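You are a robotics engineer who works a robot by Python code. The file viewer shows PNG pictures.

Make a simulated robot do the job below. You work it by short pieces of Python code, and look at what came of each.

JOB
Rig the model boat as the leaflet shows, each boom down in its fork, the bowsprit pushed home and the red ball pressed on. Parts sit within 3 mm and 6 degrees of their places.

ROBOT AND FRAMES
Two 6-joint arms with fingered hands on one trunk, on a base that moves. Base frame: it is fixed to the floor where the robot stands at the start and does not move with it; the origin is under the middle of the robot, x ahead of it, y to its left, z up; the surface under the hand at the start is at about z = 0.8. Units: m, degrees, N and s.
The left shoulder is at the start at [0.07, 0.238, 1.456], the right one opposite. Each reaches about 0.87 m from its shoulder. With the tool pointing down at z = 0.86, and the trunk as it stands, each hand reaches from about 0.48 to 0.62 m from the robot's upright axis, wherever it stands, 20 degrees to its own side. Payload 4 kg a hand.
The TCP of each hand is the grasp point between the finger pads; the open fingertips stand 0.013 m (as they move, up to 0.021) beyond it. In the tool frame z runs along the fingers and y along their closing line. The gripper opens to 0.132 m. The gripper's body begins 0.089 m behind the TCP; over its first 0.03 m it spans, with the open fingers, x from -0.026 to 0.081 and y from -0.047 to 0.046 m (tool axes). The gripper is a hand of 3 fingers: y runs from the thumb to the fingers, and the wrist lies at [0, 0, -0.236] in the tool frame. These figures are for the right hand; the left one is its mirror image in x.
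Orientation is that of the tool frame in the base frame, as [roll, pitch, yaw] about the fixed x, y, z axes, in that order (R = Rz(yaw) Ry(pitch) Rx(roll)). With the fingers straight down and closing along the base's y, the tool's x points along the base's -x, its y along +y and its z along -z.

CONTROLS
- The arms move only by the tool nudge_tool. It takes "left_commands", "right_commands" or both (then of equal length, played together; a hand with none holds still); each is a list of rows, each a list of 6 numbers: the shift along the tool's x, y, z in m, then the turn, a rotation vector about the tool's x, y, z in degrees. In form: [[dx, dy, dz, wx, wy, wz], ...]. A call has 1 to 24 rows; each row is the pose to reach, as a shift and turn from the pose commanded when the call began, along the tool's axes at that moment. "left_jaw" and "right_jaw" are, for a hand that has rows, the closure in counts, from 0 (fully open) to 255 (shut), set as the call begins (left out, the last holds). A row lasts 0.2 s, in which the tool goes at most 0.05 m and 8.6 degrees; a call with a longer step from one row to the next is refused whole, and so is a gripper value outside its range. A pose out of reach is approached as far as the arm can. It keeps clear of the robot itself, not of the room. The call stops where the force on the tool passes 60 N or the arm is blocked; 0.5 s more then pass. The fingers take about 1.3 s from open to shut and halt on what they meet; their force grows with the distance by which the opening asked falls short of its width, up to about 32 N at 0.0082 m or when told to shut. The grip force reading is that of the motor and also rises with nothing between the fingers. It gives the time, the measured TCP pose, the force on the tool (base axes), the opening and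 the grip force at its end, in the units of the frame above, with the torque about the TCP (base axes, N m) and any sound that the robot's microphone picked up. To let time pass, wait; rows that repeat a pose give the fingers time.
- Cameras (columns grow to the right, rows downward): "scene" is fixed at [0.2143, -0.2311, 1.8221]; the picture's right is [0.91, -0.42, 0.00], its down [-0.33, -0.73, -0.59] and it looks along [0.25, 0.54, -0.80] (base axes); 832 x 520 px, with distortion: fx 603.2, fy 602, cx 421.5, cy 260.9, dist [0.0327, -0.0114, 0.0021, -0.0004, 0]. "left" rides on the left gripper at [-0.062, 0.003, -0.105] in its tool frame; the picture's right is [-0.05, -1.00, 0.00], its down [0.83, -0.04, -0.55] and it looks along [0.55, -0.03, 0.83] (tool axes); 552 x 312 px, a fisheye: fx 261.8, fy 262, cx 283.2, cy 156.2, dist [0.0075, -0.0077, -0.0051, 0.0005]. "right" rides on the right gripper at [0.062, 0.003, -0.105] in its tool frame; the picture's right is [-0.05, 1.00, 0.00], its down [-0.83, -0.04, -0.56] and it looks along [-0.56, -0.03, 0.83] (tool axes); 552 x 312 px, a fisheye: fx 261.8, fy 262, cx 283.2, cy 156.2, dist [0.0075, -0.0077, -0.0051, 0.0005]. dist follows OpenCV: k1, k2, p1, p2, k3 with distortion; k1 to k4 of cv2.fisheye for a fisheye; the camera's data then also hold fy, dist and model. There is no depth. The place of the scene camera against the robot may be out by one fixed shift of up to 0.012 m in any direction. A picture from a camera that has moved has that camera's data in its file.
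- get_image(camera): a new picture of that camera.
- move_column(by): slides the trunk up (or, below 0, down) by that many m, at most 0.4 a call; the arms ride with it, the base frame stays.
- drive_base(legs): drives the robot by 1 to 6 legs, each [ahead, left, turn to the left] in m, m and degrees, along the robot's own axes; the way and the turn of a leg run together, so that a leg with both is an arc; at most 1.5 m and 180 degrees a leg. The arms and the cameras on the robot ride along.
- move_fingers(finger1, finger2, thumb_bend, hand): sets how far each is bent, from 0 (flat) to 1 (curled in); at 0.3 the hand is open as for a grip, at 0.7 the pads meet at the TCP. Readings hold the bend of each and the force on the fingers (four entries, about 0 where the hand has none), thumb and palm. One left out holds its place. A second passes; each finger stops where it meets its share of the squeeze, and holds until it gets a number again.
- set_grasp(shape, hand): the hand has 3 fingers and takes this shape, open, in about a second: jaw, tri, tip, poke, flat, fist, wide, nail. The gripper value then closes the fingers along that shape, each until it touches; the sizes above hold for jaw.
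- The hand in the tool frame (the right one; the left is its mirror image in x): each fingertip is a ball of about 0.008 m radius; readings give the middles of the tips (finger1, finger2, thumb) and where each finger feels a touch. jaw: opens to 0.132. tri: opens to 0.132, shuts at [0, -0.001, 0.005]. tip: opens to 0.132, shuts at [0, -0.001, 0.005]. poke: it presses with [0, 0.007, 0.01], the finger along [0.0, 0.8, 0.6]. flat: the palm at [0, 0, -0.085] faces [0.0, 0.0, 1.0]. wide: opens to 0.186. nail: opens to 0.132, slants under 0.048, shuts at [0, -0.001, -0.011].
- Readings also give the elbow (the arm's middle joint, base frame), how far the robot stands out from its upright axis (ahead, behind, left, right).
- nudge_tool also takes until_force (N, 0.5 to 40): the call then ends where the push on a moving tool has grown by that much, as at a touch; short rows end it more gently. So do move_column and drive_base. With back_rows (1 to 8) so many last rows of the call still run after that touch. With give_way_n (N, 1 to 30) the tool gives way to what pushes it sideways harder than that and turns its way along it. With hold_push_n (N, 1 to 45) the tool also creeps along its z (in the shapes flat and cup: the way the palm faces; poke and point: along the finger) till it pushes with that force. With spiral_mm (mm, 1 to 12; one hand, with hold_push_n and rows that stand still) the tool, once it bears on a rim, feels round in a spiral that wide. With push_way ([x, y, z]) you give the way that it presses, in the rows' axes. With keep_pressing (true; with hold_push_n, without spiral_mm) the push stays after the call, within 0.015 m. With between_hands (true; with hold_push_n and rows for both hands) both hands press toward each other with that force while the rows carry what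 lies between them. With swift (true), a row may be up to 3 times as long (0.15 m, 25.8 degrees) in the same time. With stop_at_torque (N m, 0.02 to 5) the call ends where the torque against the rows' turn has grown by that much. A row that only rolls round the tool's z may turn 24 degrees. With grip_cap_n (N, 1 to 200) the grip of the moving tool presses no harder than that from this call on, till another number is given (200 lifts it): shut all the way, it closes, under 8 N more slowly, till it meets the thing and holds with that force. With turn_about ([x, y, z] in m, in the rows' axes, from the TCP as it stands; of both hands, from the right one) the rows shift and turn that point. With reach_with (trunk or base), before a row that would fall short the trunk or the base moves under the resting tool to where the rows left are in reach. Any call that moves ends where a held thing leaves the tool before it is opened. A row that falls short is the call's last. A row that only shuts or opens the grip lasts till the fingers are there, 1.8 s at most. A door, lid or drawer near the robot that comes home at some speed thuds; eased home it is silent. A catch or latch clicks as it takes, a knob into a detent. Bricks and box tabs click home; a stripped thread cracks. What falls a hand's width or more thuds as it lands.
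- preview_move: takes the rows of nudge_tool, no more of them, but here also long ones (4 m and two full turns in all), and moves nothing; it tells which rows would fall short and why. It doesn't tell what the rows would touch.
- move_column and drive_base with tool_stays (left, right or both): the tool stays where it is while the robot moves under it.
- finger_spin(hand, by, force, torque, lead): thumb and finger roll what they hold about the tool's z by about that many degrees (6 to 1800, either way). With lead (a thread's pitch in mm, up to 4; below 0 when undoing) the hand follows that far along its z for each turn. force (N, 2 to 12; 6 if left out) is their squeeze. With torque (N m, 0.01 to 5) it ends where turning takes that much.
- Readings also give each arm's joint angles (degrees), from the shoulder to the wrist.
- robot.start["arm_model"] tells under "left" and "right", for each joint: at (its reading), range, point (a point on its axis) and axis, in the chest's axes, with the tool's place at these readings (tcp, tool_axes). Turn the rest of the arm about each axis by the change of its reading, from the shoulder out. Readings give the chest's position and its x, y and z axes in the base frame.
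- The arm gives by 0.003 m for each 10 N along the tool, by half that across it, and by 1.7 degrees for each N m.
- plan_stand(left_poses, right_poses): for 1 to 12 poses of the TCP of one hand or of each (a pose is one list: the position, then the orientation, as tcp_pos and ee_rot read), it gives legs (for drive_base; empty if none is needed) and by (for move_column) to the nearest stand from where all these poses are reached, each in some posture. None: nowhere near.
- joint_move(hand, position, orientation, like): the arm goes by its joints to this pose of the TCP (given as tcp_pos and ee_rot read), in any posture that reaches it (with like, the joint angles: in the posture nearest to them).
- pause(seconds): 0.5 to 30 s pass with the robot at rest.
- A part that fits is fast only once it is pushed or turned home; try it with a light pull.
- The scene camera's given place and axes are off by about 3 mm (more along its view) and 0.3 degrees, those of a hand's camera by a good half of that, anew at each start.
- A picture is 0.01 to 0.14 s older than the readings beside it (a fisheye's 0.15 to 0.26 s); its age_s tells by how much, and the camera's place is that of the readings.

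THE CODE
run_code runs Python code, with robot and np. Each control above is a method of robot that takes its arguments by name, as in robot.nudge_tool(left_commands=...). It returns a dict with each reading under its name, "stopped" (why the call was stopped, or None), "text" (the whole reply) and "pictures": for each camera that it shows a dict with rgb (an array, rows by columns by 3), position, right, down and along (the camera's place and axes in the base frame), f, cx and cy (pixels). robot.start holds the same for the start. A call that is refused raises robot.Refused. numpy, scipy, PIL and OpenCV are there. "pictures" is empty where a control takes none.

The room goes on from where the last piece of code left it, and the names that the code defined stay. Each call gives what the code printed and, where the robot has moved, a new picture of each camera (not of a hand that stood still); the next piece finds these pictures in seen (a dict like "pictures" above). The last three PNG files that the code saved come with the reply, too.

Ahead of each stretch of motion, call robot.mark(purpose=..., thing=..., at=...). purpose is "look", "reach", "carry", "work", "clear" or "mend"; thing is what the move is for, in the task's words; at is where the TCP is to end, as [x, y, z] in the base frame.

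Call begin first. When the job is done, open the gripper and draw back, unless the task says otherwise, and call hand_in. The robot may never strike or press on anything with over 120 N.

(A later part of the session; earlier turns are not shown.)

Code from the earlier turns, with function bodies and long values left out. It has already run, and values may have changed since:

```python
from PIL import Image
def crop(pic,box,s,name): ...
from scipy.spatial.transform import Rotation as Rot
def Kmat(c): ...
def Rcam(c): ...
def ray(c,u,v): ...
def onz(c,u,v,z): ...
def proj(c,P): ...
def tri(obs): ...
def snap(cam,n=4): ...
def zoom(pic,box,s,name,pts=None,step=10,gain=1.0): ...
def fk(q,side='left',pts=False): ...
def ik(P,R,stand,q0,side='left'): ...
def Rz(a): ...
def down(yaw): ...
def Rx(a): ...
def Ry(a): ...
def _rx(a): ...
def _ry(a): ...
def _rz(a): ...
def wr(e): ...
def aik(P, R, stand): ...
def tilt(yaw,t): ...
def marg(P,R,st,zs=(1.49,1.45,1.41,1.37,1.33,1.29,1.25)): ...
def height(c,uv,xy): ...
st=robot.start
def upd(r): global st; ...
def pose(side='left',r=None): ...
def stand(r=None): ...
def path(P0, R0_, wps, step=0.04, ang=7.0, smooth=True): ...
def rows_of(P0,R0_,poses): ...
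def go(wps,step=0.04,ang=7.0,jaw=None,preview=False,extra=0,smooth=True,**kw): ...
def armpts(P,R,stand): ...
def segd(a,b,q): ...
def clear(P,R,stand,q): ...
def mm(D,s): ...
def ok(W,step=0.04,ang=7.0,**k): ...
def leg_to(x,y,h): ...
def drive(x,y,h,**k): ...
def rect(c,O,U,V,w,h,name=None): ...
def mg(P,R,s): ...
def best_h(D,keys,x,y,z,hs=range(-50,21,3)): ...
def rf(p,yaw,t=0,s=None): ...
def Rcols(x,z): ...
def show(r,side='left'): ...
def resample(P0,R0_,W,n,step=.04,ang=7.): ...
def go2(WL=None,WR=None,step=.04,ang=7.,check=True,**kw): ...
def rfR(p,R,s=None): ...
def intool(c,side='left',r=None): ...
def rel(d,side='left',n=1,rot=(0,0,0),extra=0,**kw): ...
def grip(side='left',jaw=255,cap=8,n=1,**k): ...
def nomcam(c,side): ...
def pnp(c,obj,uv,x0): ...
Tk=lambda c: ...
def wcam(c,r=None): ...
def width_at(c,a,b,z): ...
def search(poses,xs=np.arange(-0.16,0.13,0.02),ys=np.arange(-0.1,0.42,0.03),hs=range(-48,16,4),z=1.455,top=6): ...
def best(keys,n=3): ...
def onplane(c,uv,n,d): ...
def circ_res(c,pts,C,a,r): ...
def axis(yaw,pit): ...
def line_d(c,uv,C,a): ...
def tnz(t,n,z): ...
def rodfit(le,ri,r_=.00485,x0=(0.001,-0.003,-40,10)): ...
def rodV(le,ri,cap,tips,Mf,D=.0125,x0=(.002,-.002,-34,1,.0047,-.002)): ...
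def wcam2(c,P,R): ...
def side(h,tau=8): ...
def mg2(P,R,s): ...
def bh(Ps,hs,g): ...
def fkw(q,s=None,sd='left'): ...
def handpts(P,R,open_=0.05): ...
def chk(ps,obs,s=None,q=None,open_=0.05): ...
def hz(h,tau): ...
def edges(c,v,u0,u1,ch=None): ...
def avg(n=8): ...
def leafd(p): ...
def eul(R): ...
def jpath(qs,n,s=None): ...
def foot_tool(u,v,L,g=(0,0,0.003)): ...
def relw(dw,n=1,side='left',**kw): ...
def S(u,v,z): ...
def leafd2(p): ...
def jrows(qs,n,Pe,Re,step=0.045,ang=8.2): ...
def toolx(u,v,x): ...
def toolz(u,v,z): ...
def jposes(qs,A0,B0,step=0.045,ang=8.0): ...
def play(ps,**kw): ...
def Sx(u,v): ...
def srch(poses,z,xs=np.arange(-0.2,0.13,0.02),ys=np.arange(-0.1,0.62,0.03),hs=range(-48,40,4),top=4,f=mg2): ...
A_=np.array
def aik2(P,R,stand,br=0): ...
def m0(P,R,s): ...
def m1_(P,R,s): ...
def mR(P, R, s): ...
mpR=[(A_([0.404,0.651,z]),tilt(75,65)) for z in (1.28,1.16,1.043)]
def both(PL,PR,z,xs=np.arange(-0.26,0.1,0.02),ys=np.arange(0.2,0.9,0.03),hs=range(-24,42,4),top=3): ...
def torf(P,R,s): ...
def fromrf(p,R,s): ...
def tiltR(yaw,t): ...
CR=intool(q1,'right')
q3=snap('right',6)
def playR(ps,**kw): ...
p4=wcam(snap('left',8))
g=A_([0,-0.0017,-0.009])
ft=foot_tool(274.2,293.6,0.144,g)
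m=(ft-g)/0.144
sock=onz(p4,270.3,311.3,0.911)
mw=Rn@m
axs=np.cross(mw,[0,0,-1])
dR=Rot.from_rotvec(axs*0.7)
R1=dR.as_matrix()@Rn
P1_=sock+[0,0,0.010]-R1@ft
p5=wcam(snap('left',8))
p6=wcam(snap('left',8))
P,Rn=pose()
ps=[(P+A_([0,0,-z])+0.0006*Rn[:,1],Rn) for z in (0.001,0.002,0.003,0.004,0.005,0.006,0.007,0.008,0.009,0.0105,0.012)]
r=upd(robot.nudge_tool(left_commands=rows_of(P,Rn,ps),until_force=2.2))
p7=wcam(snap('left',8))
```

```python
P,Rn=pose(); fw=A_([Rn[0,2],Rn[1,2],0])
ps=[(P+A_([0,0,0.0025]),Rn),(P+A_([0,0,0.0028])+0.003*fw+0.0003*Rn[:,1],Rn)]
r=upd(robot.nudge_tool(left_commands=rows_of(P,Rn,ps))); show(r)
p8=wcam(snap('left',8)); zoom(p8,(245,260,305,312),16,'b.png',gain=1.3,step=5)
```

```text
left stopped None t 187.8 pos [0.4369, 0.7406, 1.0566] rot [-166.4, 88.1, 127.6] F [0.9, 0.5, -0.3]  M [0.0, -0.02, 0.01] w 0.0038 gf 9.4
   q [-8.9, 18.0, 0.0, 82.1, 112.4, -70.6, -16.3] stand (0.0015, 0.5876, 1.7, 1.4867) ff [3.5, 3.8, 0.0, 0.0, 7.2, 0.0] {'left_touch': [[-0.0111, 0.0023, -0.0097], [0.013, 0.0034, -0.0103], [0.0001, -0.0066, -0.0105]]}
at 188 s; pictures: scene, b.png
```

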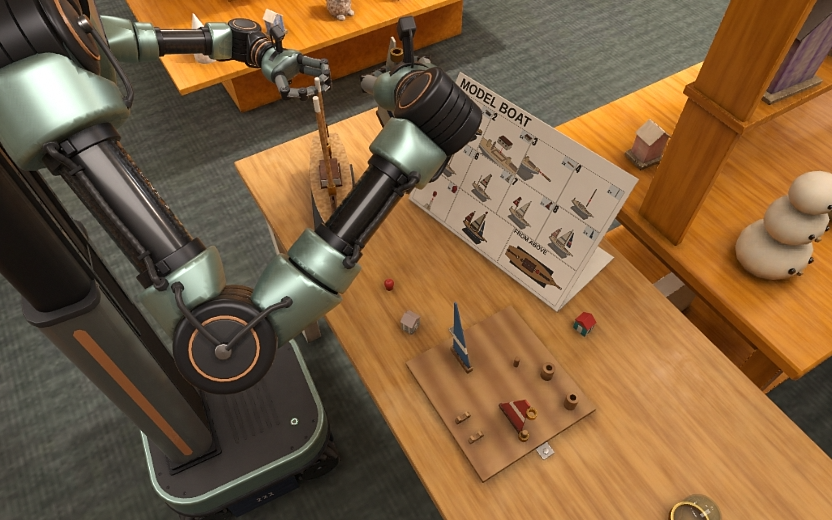

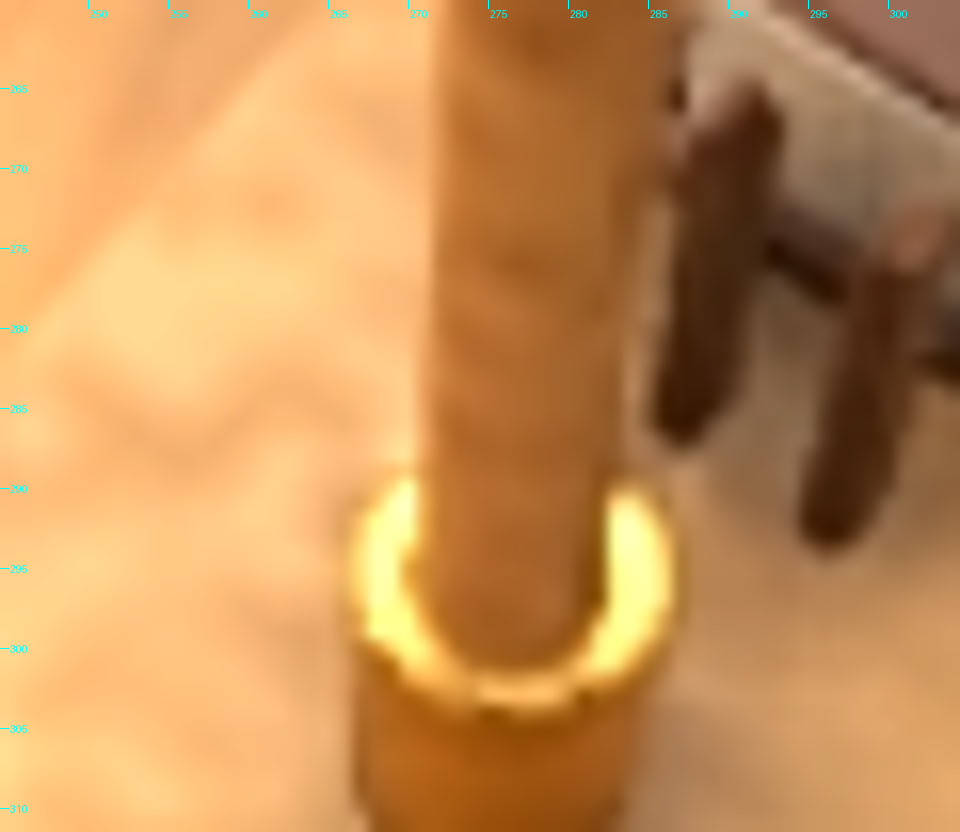

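```python
P,Rn=pose()
relw(0.0031*fw+A_([0,0,0.0002]),n=1)
p9=wcam(snap('left',8)); zoom(p9,(245,260,305,312),16,'b.png',gain=1.3,step=5)
```

```text
left stopped None t 188.3 pos [0.4387, 0.7367, 1.0556] rot [-165.2, 88.1, 128.8] F [-0.4, 0.1, 0.6]  M [0.02, 0.01, -0.02] w 0.0038 gf 8.9
   q [-8.7, 17.5, 0.0, 82.1, 112.0, -70.5, -16.1] stand (0.0015, 0.5876, 1.7, 1.4867) ff [3.5, 3.6, 0.1, 0.0, 7.2, 0.1] {'left_touch': [[-0.0114, 0.0034, -0.0101], [0.0127, 0.0029, -0.0102], [0.0003, -0.0065, -0.0095]]}
at 188 s; pictures: scene, b.png
```

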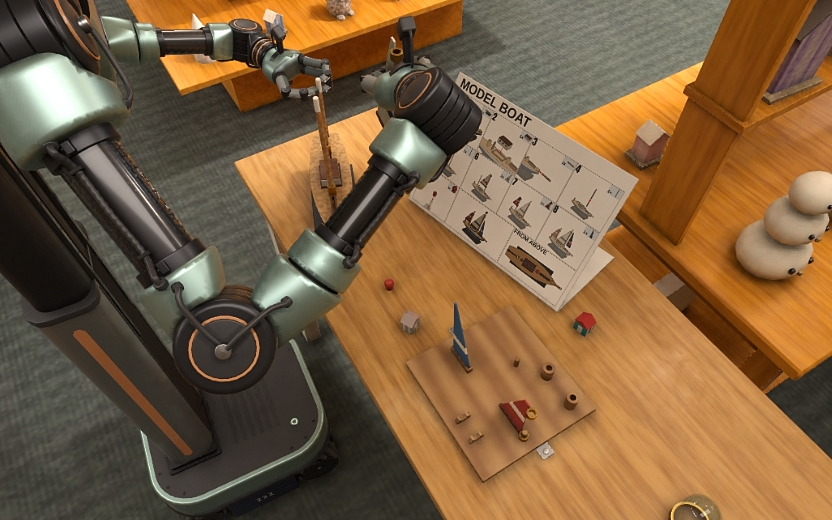

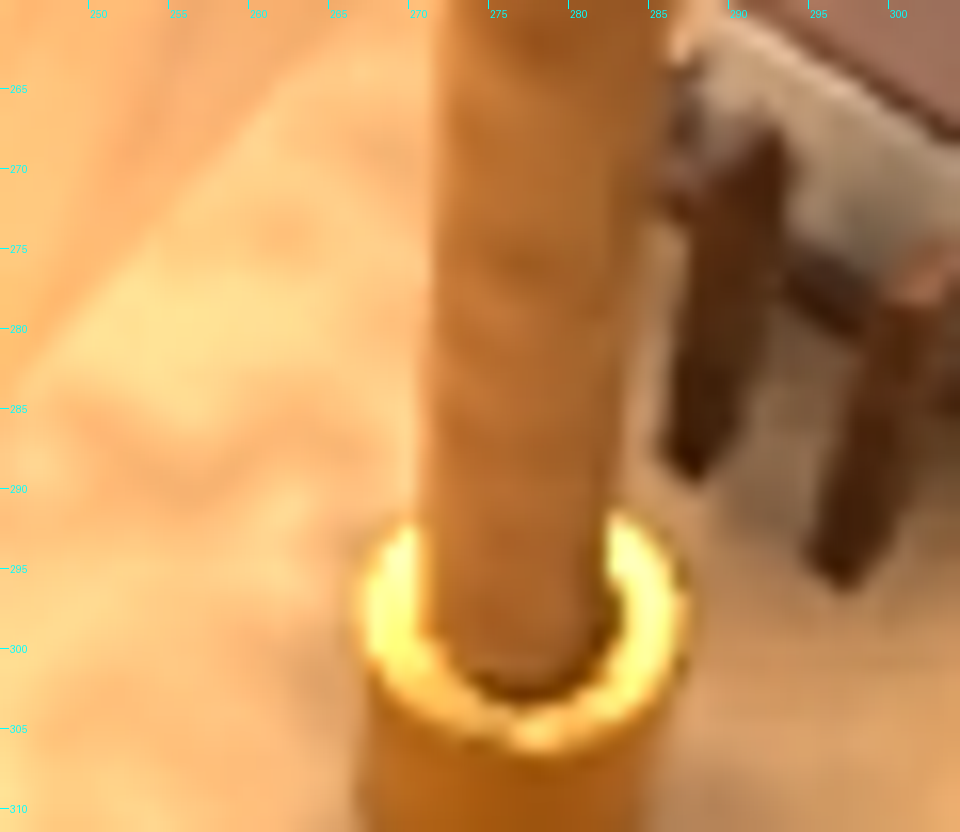

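```python
r=upd(robot.move_column(by=-0.006,until_force=2.2)); show(r)
p10=wcam(snap('left',8)); zoom(p10,(245,260,305,312),16,'b.png',gain=1.3,step=5)
```

```text
left stopped the force on the tool changed by as much as was asked; the commanded pose is now the measured one t 189.4 pos [0.4398, 0.7367, 1.053] rot [-165.2, 88.1, 128.8] F [-0.1, -0.2, 1.0]  M [0.05, 0.01, 0.02] w 0.0038 gf 9.5
   q [-8.6, 17.5, 0.0, 82.3, 111.9, -70.4, -15.9] stand (0.0015, 0.5876, 1.7, 1.4828) ff [3.6, 3.6, 0.0, 0.0, 7.2, 0.0] {'left_touch': [[-0.0123, 0.0023, -0.0101], [0.0114, 0.0039, -0.0111], [0.0002, -0.006, -0.0101]]}
at 189 s; pictures: scene, right, b.png
```

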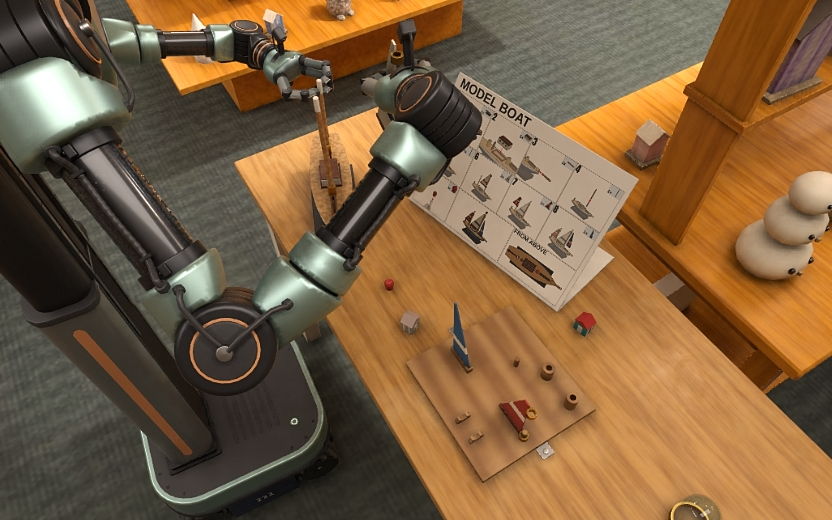

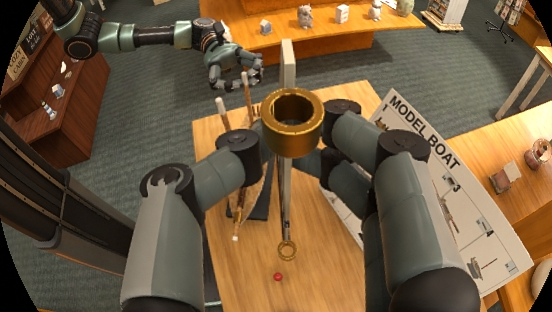

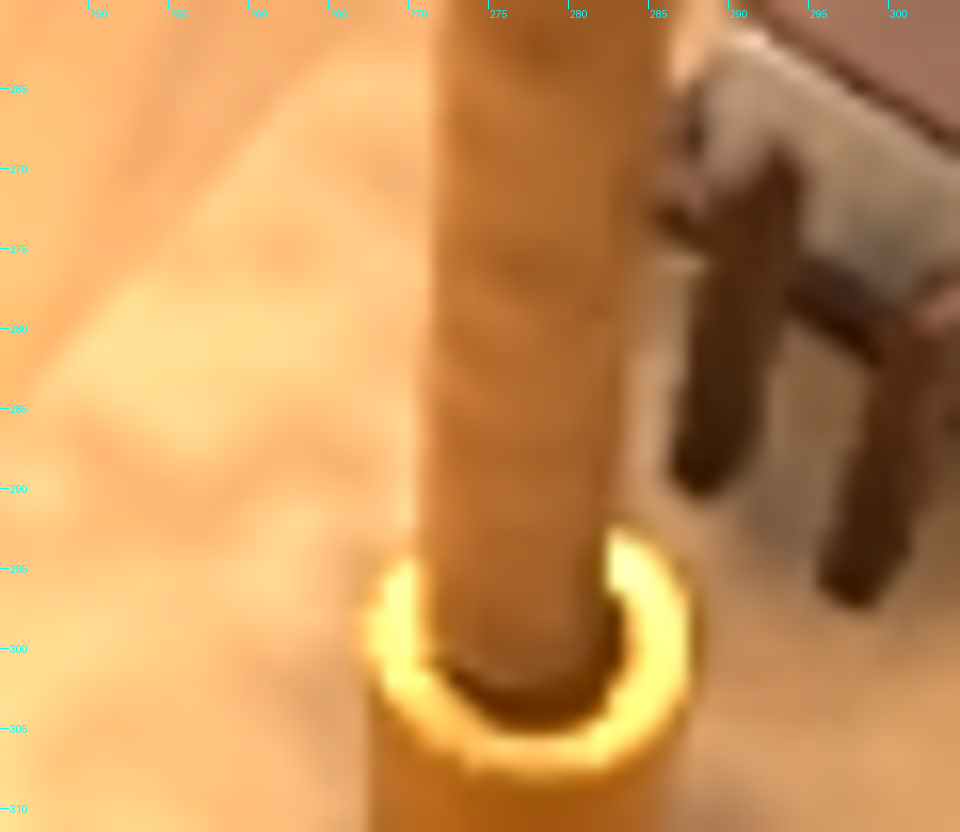

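```python
P,Rn=pose(); d=-0.0015*fw-0.0011*Rn[:,1]
ps=[(P+d*0.6+A_([0,0,0.0012]),Rn),(P+d+A_([0,0,0.0012]),Rn)]+[(P+d+A_([0,0,-z]),Rn) for z in (0.0002,0.0012,0.0022,0.0032,0.0045,0.006)]
r=upd(robot.nudge_tool(left_commands=rows_of(P,Rn,ps),until_force=2.5)); show(r)
p11=wcam(snap('left',8)); zoom(p11,(245,260,305,312),16,'b.png',gain=1.3,step=5)
```

```text
left stopped None t 191.3 pos [0.4386, 0.7375, 1.0481] rot [-165.1, 88.1, 128.9] F [0.6, 0.2, 0.2]  M [-0.01, -0.02, 0.0] w 0.0038 gf 9.4
   q [-8.6, 17.3, 0.0, 81.2, 112.1, -70.8, -17.0] stand (0.0015, 0.5876, 1.7, 1.4828) ff [3.3, 3.6, 0.0, 0.0, 7.0, 0.0] {'left_touch': [[-0.012, 0.0038, -0.0096], [0.0119, 0.0032, -0.0103], [0.0005, -0.0066, -0.0093]]}
at 191 s; pictures: scene, left, b.png
```

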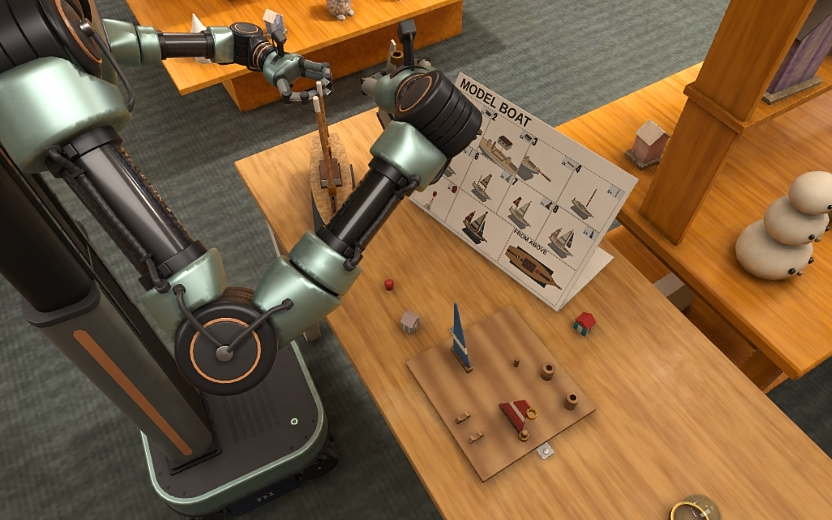

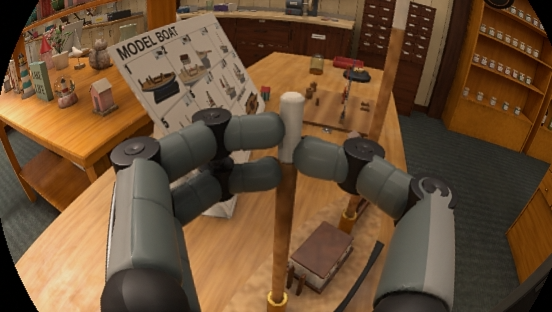

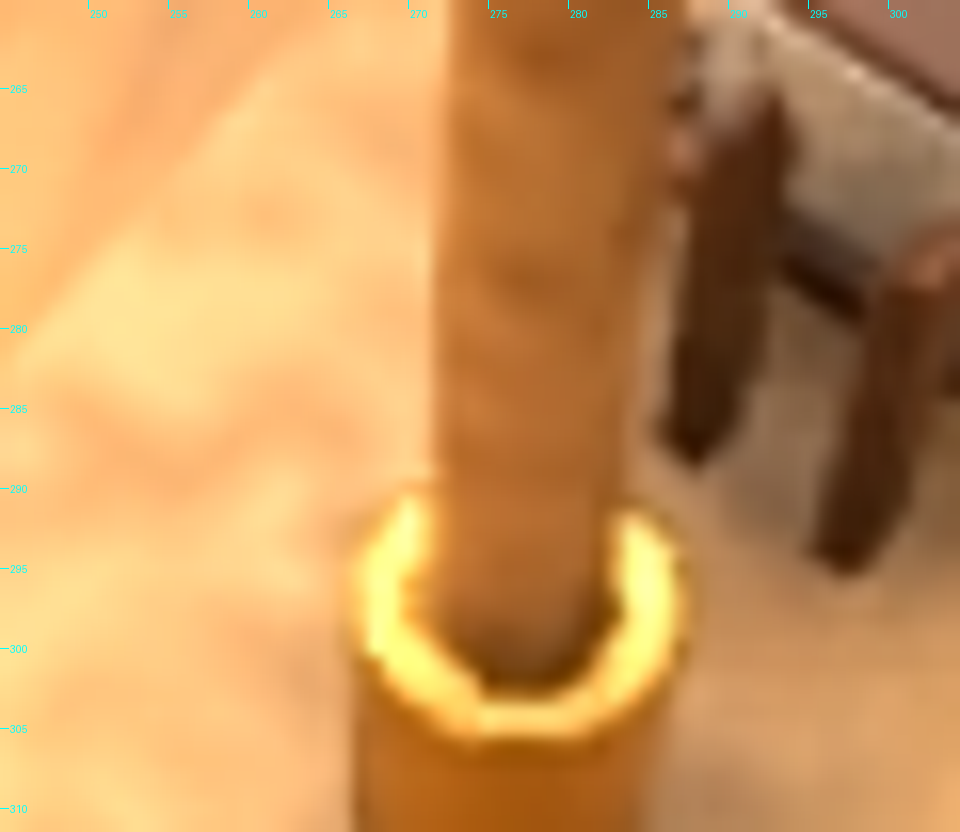

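```python
P,Rn=pose(); ft=foot_tool(277,298.6,0.144,g); m=Rn@(ft-g); print(m.round(4))
d=A_([m[0],m[1],0])*0.7
zs=[0.003,0.006,0.009,0.012,0.015,0.017,0.0185,0.02,0.0212,0.0224,0.0236,0.0248,0.026,0.0272,0.0284]
ps=[(P+d*min(1,z/0.009)+A_([0,0,-z]),Rn) for z in zs]
r=upd(robot.nudge_tool(left_commands=rows_of(P,Rn,ps),until_force=5,grip_cap_n=11)); show(r)
p12=wcam(snap('left',8)); zoom(p12,(235,230,335,312),10,'b.png',gain=1.3,step=5)
```

```text
[-0.0027  0.002  -0.144 ]
left stopped stopped in row 11 (left hand): the force on the tool changed by as much as was asked; the commanded pose now lies on the row's line, as far along as the tool got t 194.1 pos [0.436, 0.7407, 1.0274] rot [-165.0, 88.1, 128.9] F [-0.8, 0.7, -3.6]  M [-0.03, -0.06, 0.02] w 0.0025 gf 10.8
   q [-7.2, 16.5, 0.0, 75.8, 112.3, -72.5, -20.9] stand (0.0015, 0.5876, 1.7, 1.4827) ff [3.6, 4.8, 0.1, 0.1, 8.4, 0.0] {'left_touch': [[-0.0109, 0.0028, -0.0083], [0.0123, 0.0033, -0.0067], [0.0, -0.0065, -0.0082]]}
at 194 s; pictures: scene, left, b.png
```

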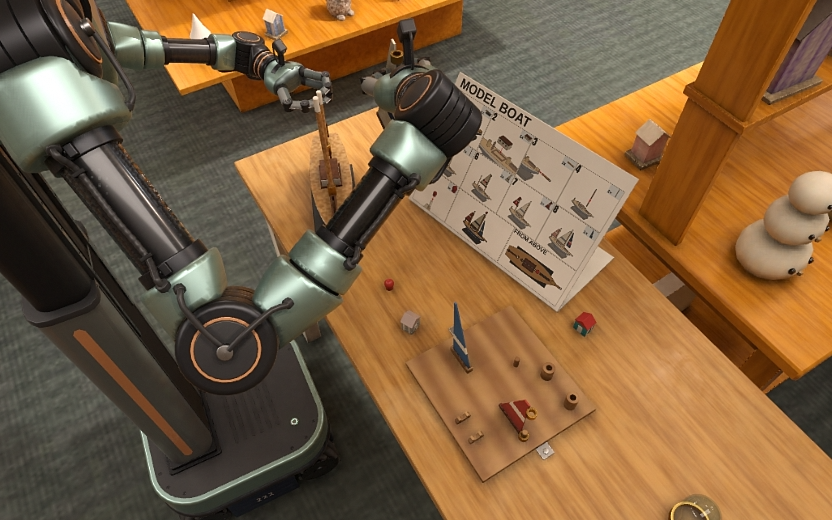

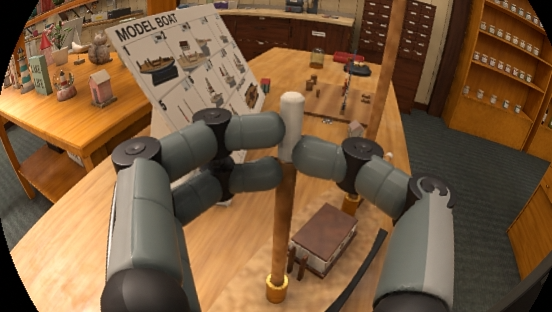

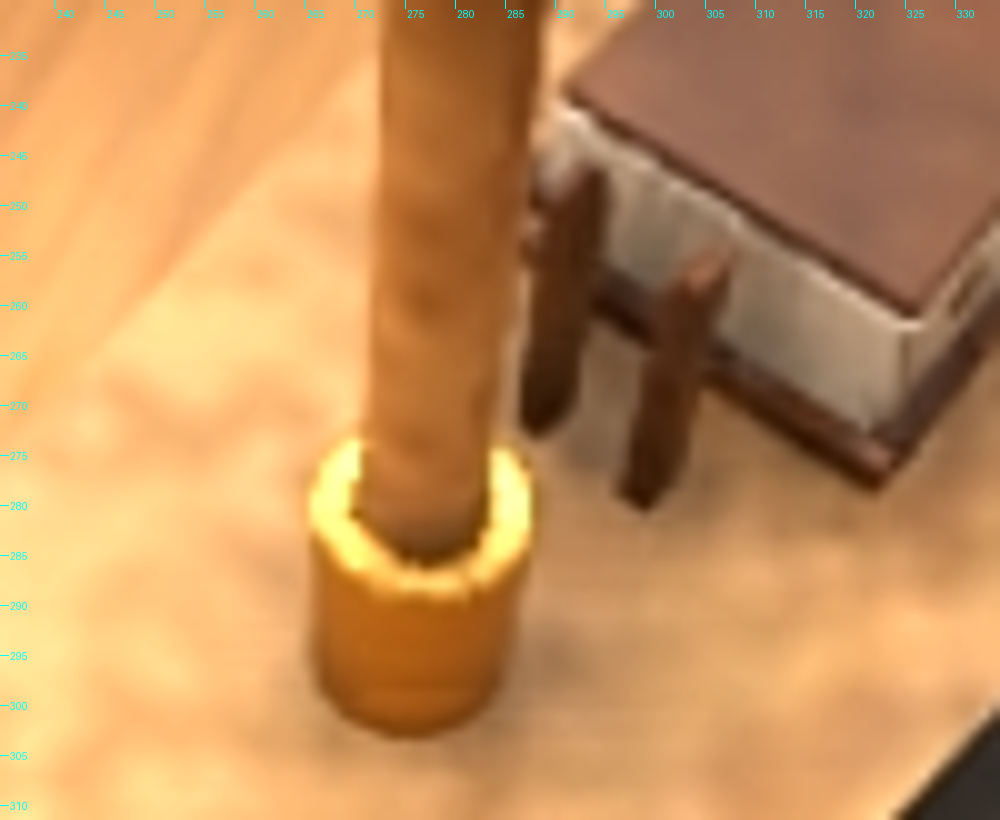

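```python
P,Rn=pose(); s=stand()
S1=(-0.09,0.74,5,1.483); print([round(mR(P_,R_,S1)) for P_,R_ in mpR])
robot.mark(purpose='clear',thing='short mast',at=[float(v) for v in P-0.04*Rn[:,2]])
grip('left',195,200)
rel([0,0,-0.04],n=2)
p13=wcam(snap('left',6))
Image.fromarray(p13['rgb']).resize((1104,624),Image.BICUBIC).save('a.png')
robot.mark(purpose='carry',thing='white main sail',at=[0.407,0.655,1.045])
drive(*S1[:3]); show(st,'right')
q7=snap('right',8); p14=wcam(snap('left',6))
Image.fromarray(q7['rgb']).resize((1380,780),Image.BICUBIC).save('b.png')
```

```text
[24, 36, 27]
left stopped None t 195.6 pos [0.437, 0.7394, 1.026] rot [-165.4, 88.1, 128.6] F [-0.2, -0.3, -0.5] [-0.22, 0.45, -1.04] M [0.01, -0.02, 0.0] w 0.0294 gf 0.1
   q [-7.2, 16.5, 0.0, 75.8, 112.4, -72.6, -20.9] stand (0.0015, 0.5876, 1.7, 1.4828) ff [0.0, 0.0, 0.0, 0.0, 0.0, 0.0] {}
   tips [[-0.012, 0.0229, -0.011], [0.0115, 0.023, -0.0108], [0.0005, -0.0249, -0.011]]
left stopped None t 196.6 pos [0.4219, 0.7756, 1.0303] rot [-165.6, 88.2, 128.4] F [0.6, -0.2, -0.5]  M [-0.06, 0.01, 0.01] w 0.0294 gf 0.1
   q [-9.2, 21.6, 0.0, 76.0, 117.9, -73.9, -22.2] stand (0.0015, 0.5876, 1.7, 1.4828) ff [0.0, 0.0, 0.0, 0.1, 0.0, 0.0] {}
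leg [-0.082  0.158  3.3  ]
left stopped None t 198.7 pos [0.3204, 0.9508, 1.0298] rot [-165.5, 88.2, 131.6] F [0.8, -0.2, -0.9]  M [0.01, 0.02, -0.01] w 0.0294 gf 0.0
   q [-9.2, 21.6, 0.0, 75.9, 117.9, -73.9, -22.2] stand (-0.0857, 0.7365, 4.9, 1.4815) ff [0.1, 0.0, 0.1, 0.0, 0.0, 0.1] {}
right stopped None t 198.7 pos [0.3838, 0.6052, 1.2942] rot [179.3, -65.4, 85.7] F [0.0, 0.0, 0.2]  M [0.02, 0.02, 0.04] w 0.0001 gf 9.9
   q [9.9, 45.3, 0.0, 116.1, 105.2, -77.3, 38.0] stand (-0.0857, 0.7365, 4.9, 1.4815) ff [4.1, 4.1, 0.0, 0.0, 8.2, 0.0] {'right_touch': [[0.0115, 0.0016, 0.0047], [-0.0112, 0.0009, 0.0045], [-0.0001, -0.0017, 0.0042]]}
at 199 s; pictures: scene, right, left, a.png, b.png
```

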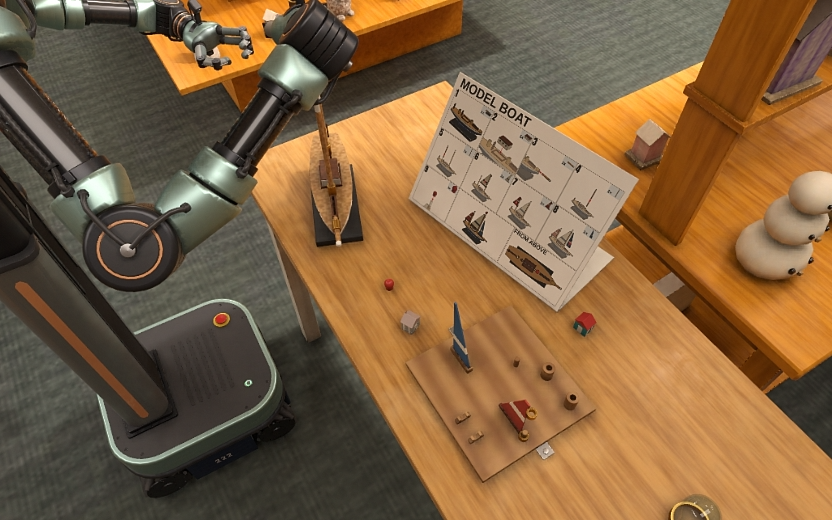

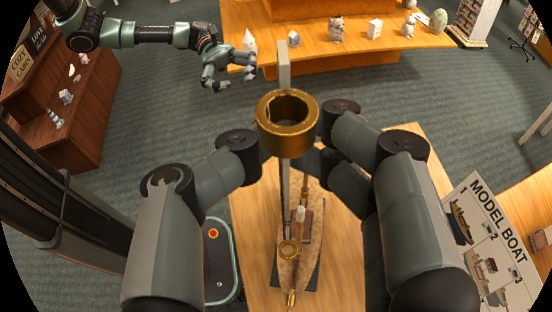

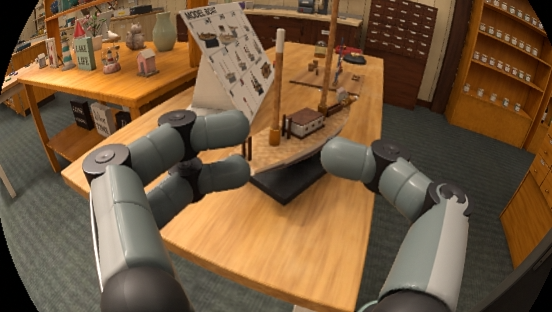

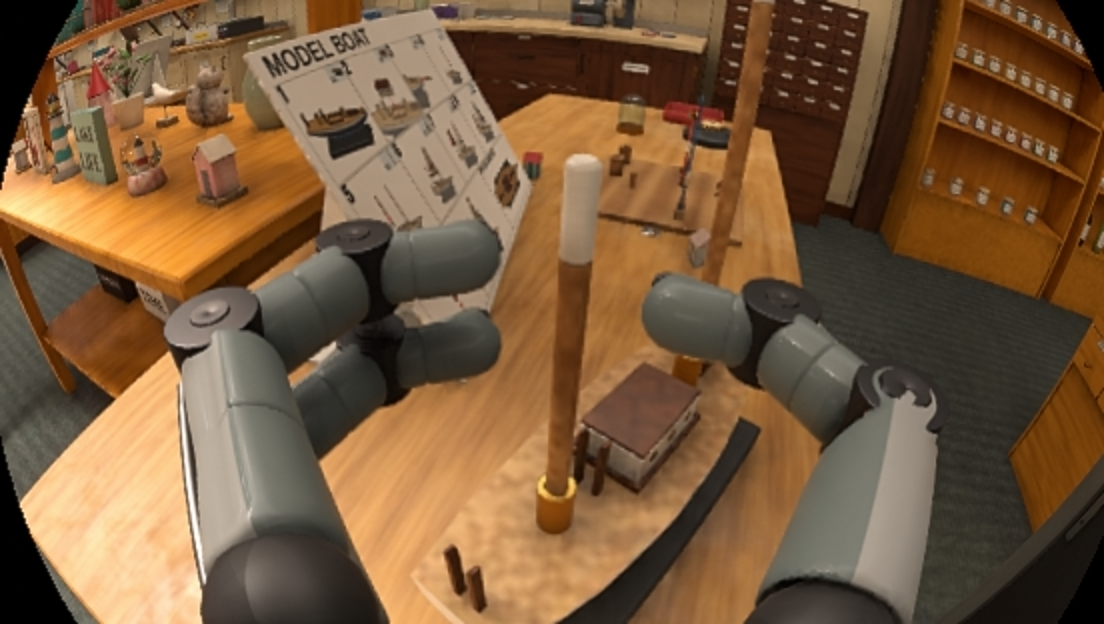

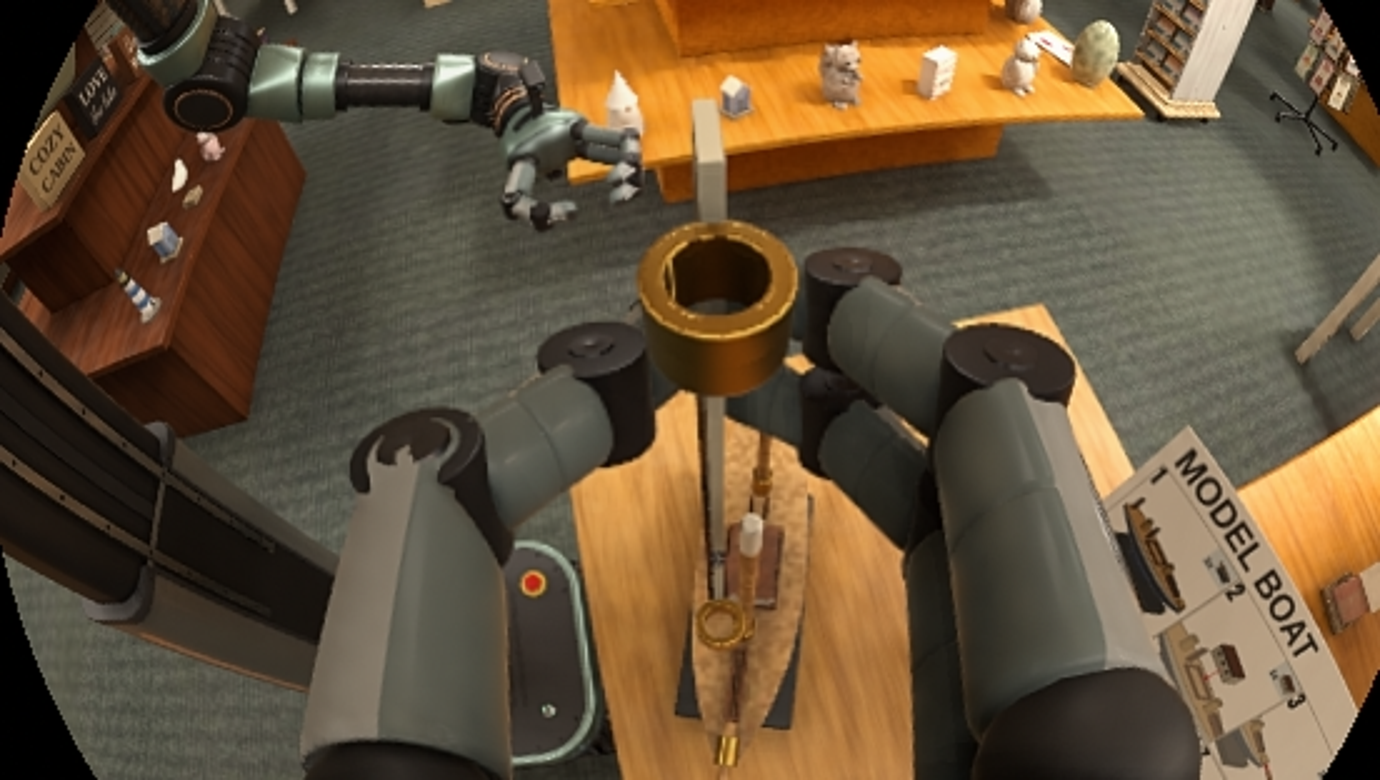

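```python
zoom(q7,(265,150,335,312),7,'a.png',gain=1.4,step=5)
zoom(p14,(225,0,365,215),5,'b.png',gain=1.3,step=10)
def ray_sph(C,u,v,L,g,far=True):
    o=np.array(C['position']); d=ray(C,u,v); d=d/np.linalg.norm(d); w=o-np.array(g)
    t=-(w@d)+(1 if far else -1)*np.sqrt((w@d)**2-w@w+L*L); return o+t*d
Ppk=A_([0.5543,0.0819,0.9433]); Rpk=Rot.from_euler('xyz',[179.2,-65.4,88.7],degrees=True).as_matrix()
lo0=Rpk.T@(onz(q3,289,246,0.8226)-Ppk); up0=Rpk.T@(onz(q3,281.3,108.7,0.992)-Ppk); print(lo0,up0,width_at(q3,(250,110),(313,108),0.992))
gR=A_([0,0,0.0045]); Llo=np.linalg.norm(lo0-gR)
lo=ray_sph(CR,288,248.7,Llo,gR); d=ray(CR,287.5,111.5); d/=np.linalg.norm(d); up=CR['position']+d*np.linalg.norm(up0-CR['position'])*63/63.8
P,Rn=pose('right'); print(lo,up,np.linalg.norm(up-lo),'axis world',(Rn@(up-lo)/np.linalg.norm(up-lo)).round(3),'lo world',(P+Rn@lo).round(4))
print('top',onz(q7,300.6,208.3,1.134),'socket',onz(q7,298,252.5,0.911),'miz top',onz(q7,306,172,1.054))
```

```text
[-0.1189 -0.0016  0.0303] [ 0.0349  0.001  -0.0408] 0.01662989406767492
[-0.1191 -0.0037  0.0291] [ 0.0351  0.0012 -0.0416] 0.1697299582199906 axis world [ 0.023 -0.003  1.   ] lo world [0.3787 0.5825 1.1738]
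top [0.3982 0.629  1.134 ] socket [0.3972 0.6232 0.911 ] miz top [0.4193 0.7128 1.054 ]
at 199 s; pictures: a.png, b.png
```

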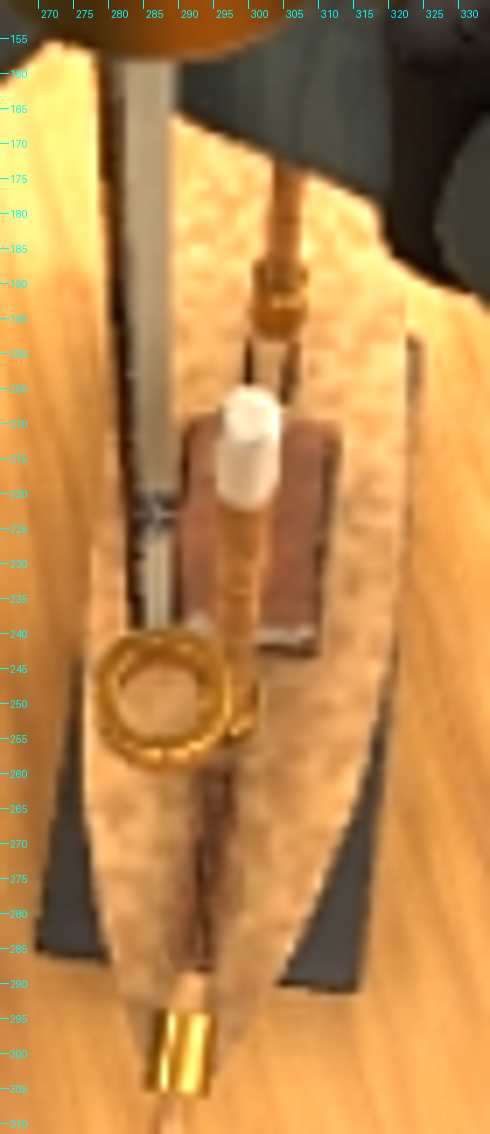

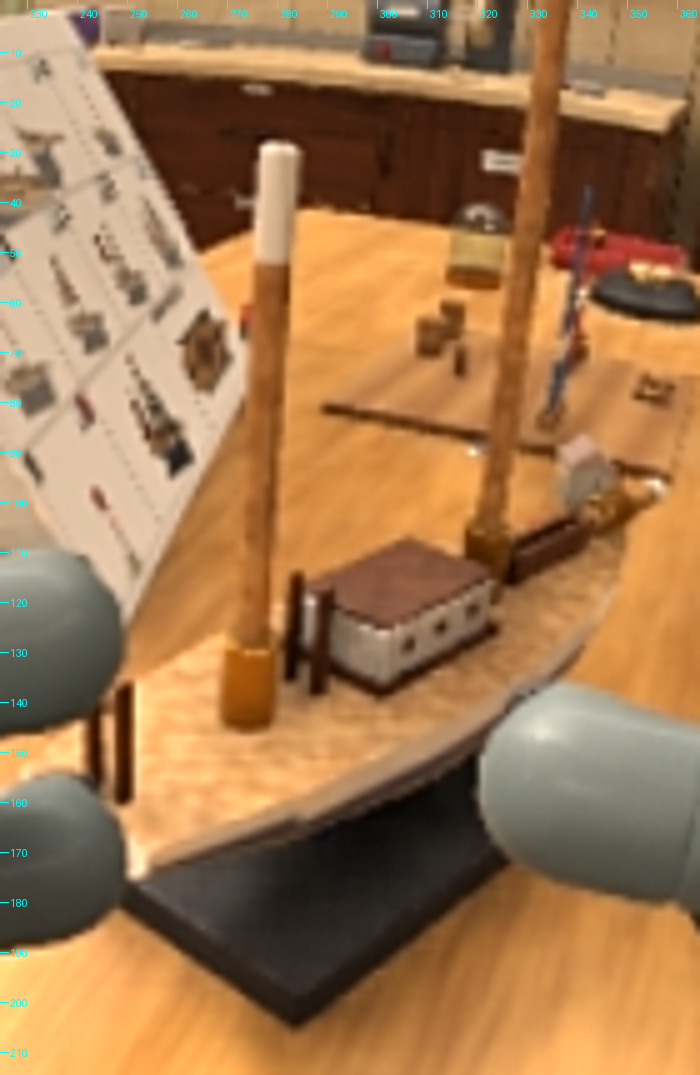

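```python
b0=onz(q7,290.3,300,0.892); b1=onz(q7,304.5,189.5,0.911); print(b0,b1,np.degrees(np.arctan2(*(b1-b0)[1::-1])))
def sailframe(lo,up,uv,C=CR):
    a=(up-lo)/np.linalg.norm(up-lo); o=A_(C['position']); d=ray(C,*uv); p0=lo-0.008*a
    p=o+d*((p0-o)@a)/(d@a); f=p-p0; print('boom pt',np.linalg.norm(f).round(3)); f/=np.linalg.norm(f); return np.array([f,np.cross(a,f),a]).T
F=sailframe(lo,up,(281,160)); print((Rn@F).round(3),np.degrees(np.arctan2((Rn@F)[1,0],(Rn@F)[0,0])))
top=onz(q7,300.6,208.3,1.133)
Rt=Rz(75.3)@F.T; lob=lo-0.012*F[:,2]
Pt=top+[0,0,0.014]-Rt@lob; print(Pt-P,Rot.from_matrix(Rt@Rn.T).as_rotvec(degrees=True))
go2(WR=[(Pt,Rt)],step=0.018,ang=3.5)
q8=snap('right',8); zoom(q8,(260,215,320,275),16,'a.png',gain=1.4,step=5)
```

```text
[0.3727 0.5373 0.892 ] [0.4267 0.7483 0.911 ] 75.64314314951562
boom pt 0.092
[[ 0.037 -0.999  0.023]
 [ 0.999  0.037 -0.003]
 [ 0.002  0.024  1.   ]] 87.89739508161927
[ 0.0217  0.0462 -0.0148] [ -0.3157  -1.3211 -12.5982]
right stopped None t 200.1 pos [0.4076, 0.6525, 1.2798] rot [176.0, -65.2, 76.2] F [-0.5, 0.3, 0.9]  M [0.0, 0.0, 0.0] w 0.0001 gf 10.0
   q [7.9, 31.2, 0.0, 123.5, 82.0, -74.5, 50.6] stand (-0.0856, 0.7364, 4.9, 1.483) ff [4.1, 4.1, 0.1, 0.0, 8.2, 0.0] {'right_touch': [[0.0122, 0.0001, 0.0043], [-0.0123, 0.0007, 0.0051], [0.0, -0.0014, 0.0046]]}
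at 200 s; pictures: scene, right, a.png
```

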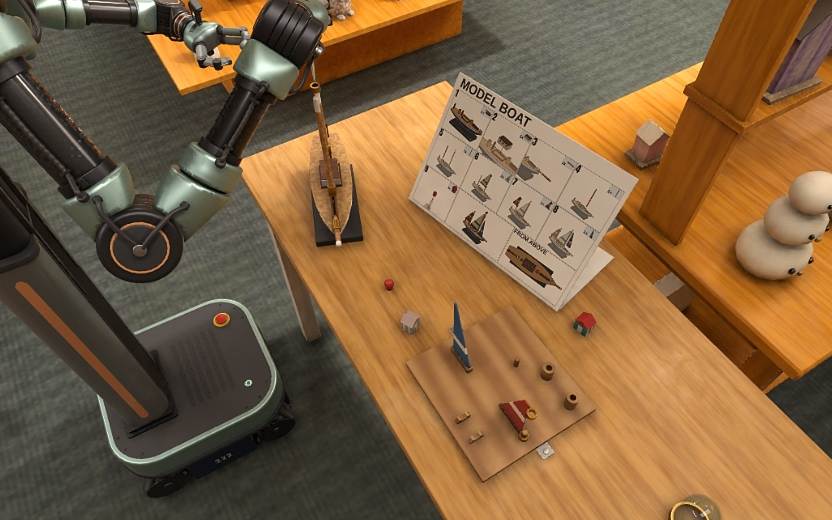

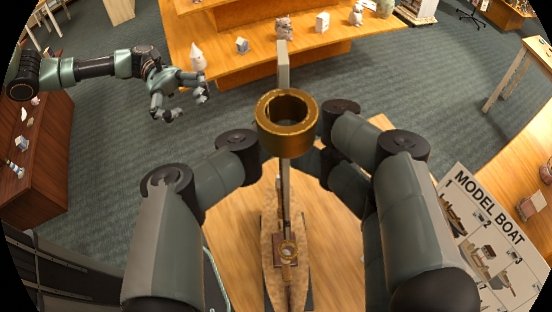

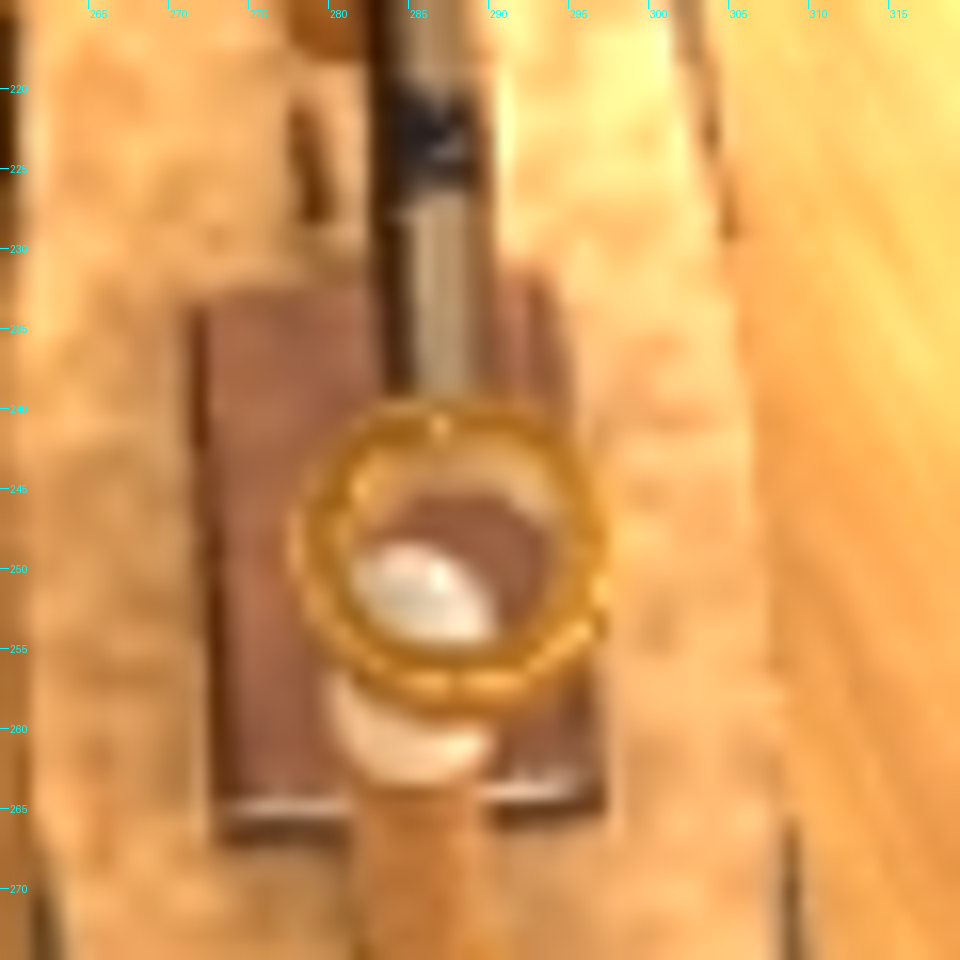

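```python
s8=snap('scene',6); zoom(s8,(298,68,338,122),16,'b.png',gain=1.4,step=5)
P,Rn=pose('right'); aft=A_([np.cos(np.radians(75.3)),np.sin(np.radians(75.3)),0]); rt=A_([aft[1],-aft[0],0])
relw(-0.0027*rt+0.0005*aft+A_([0,0,-0.008]),n=2,side='right')
q9=snap('right',8); zoom(q9,(265,230,310,275),20,'a.png',gain=1.4,step=5)
s9=snap('scene',6); zoom(s9,(298,68,338,122),16,'c.png',gain=1.4,step=5)
```

```text
right stopped None t 200.8 pos [0.4047, 0.6526, 1.2701] rot [176.0, -65.2, 76.2] F [0.5, 0.1, 0.4]  M [0.03, 0.01, 0.05] w 0.0001 gf 9.7
   q [6.3, 30.9, 0.0, 123.5, 81.7, -73.8, 49.2] stand (-0.0857, 0.7364, 4.9, 1.483) ff [4.0, 4.1, 0.0, 0.0, 8.4, 0.1] {'right_touch': [[0.0117, 0.001, 0.0043], [-0.0115, 0.0007, 0.0051], [0.0006, -0.0014, 0.0037]]}
at 201 s; pictures: scene, right, b.png, a.png, c.png
```

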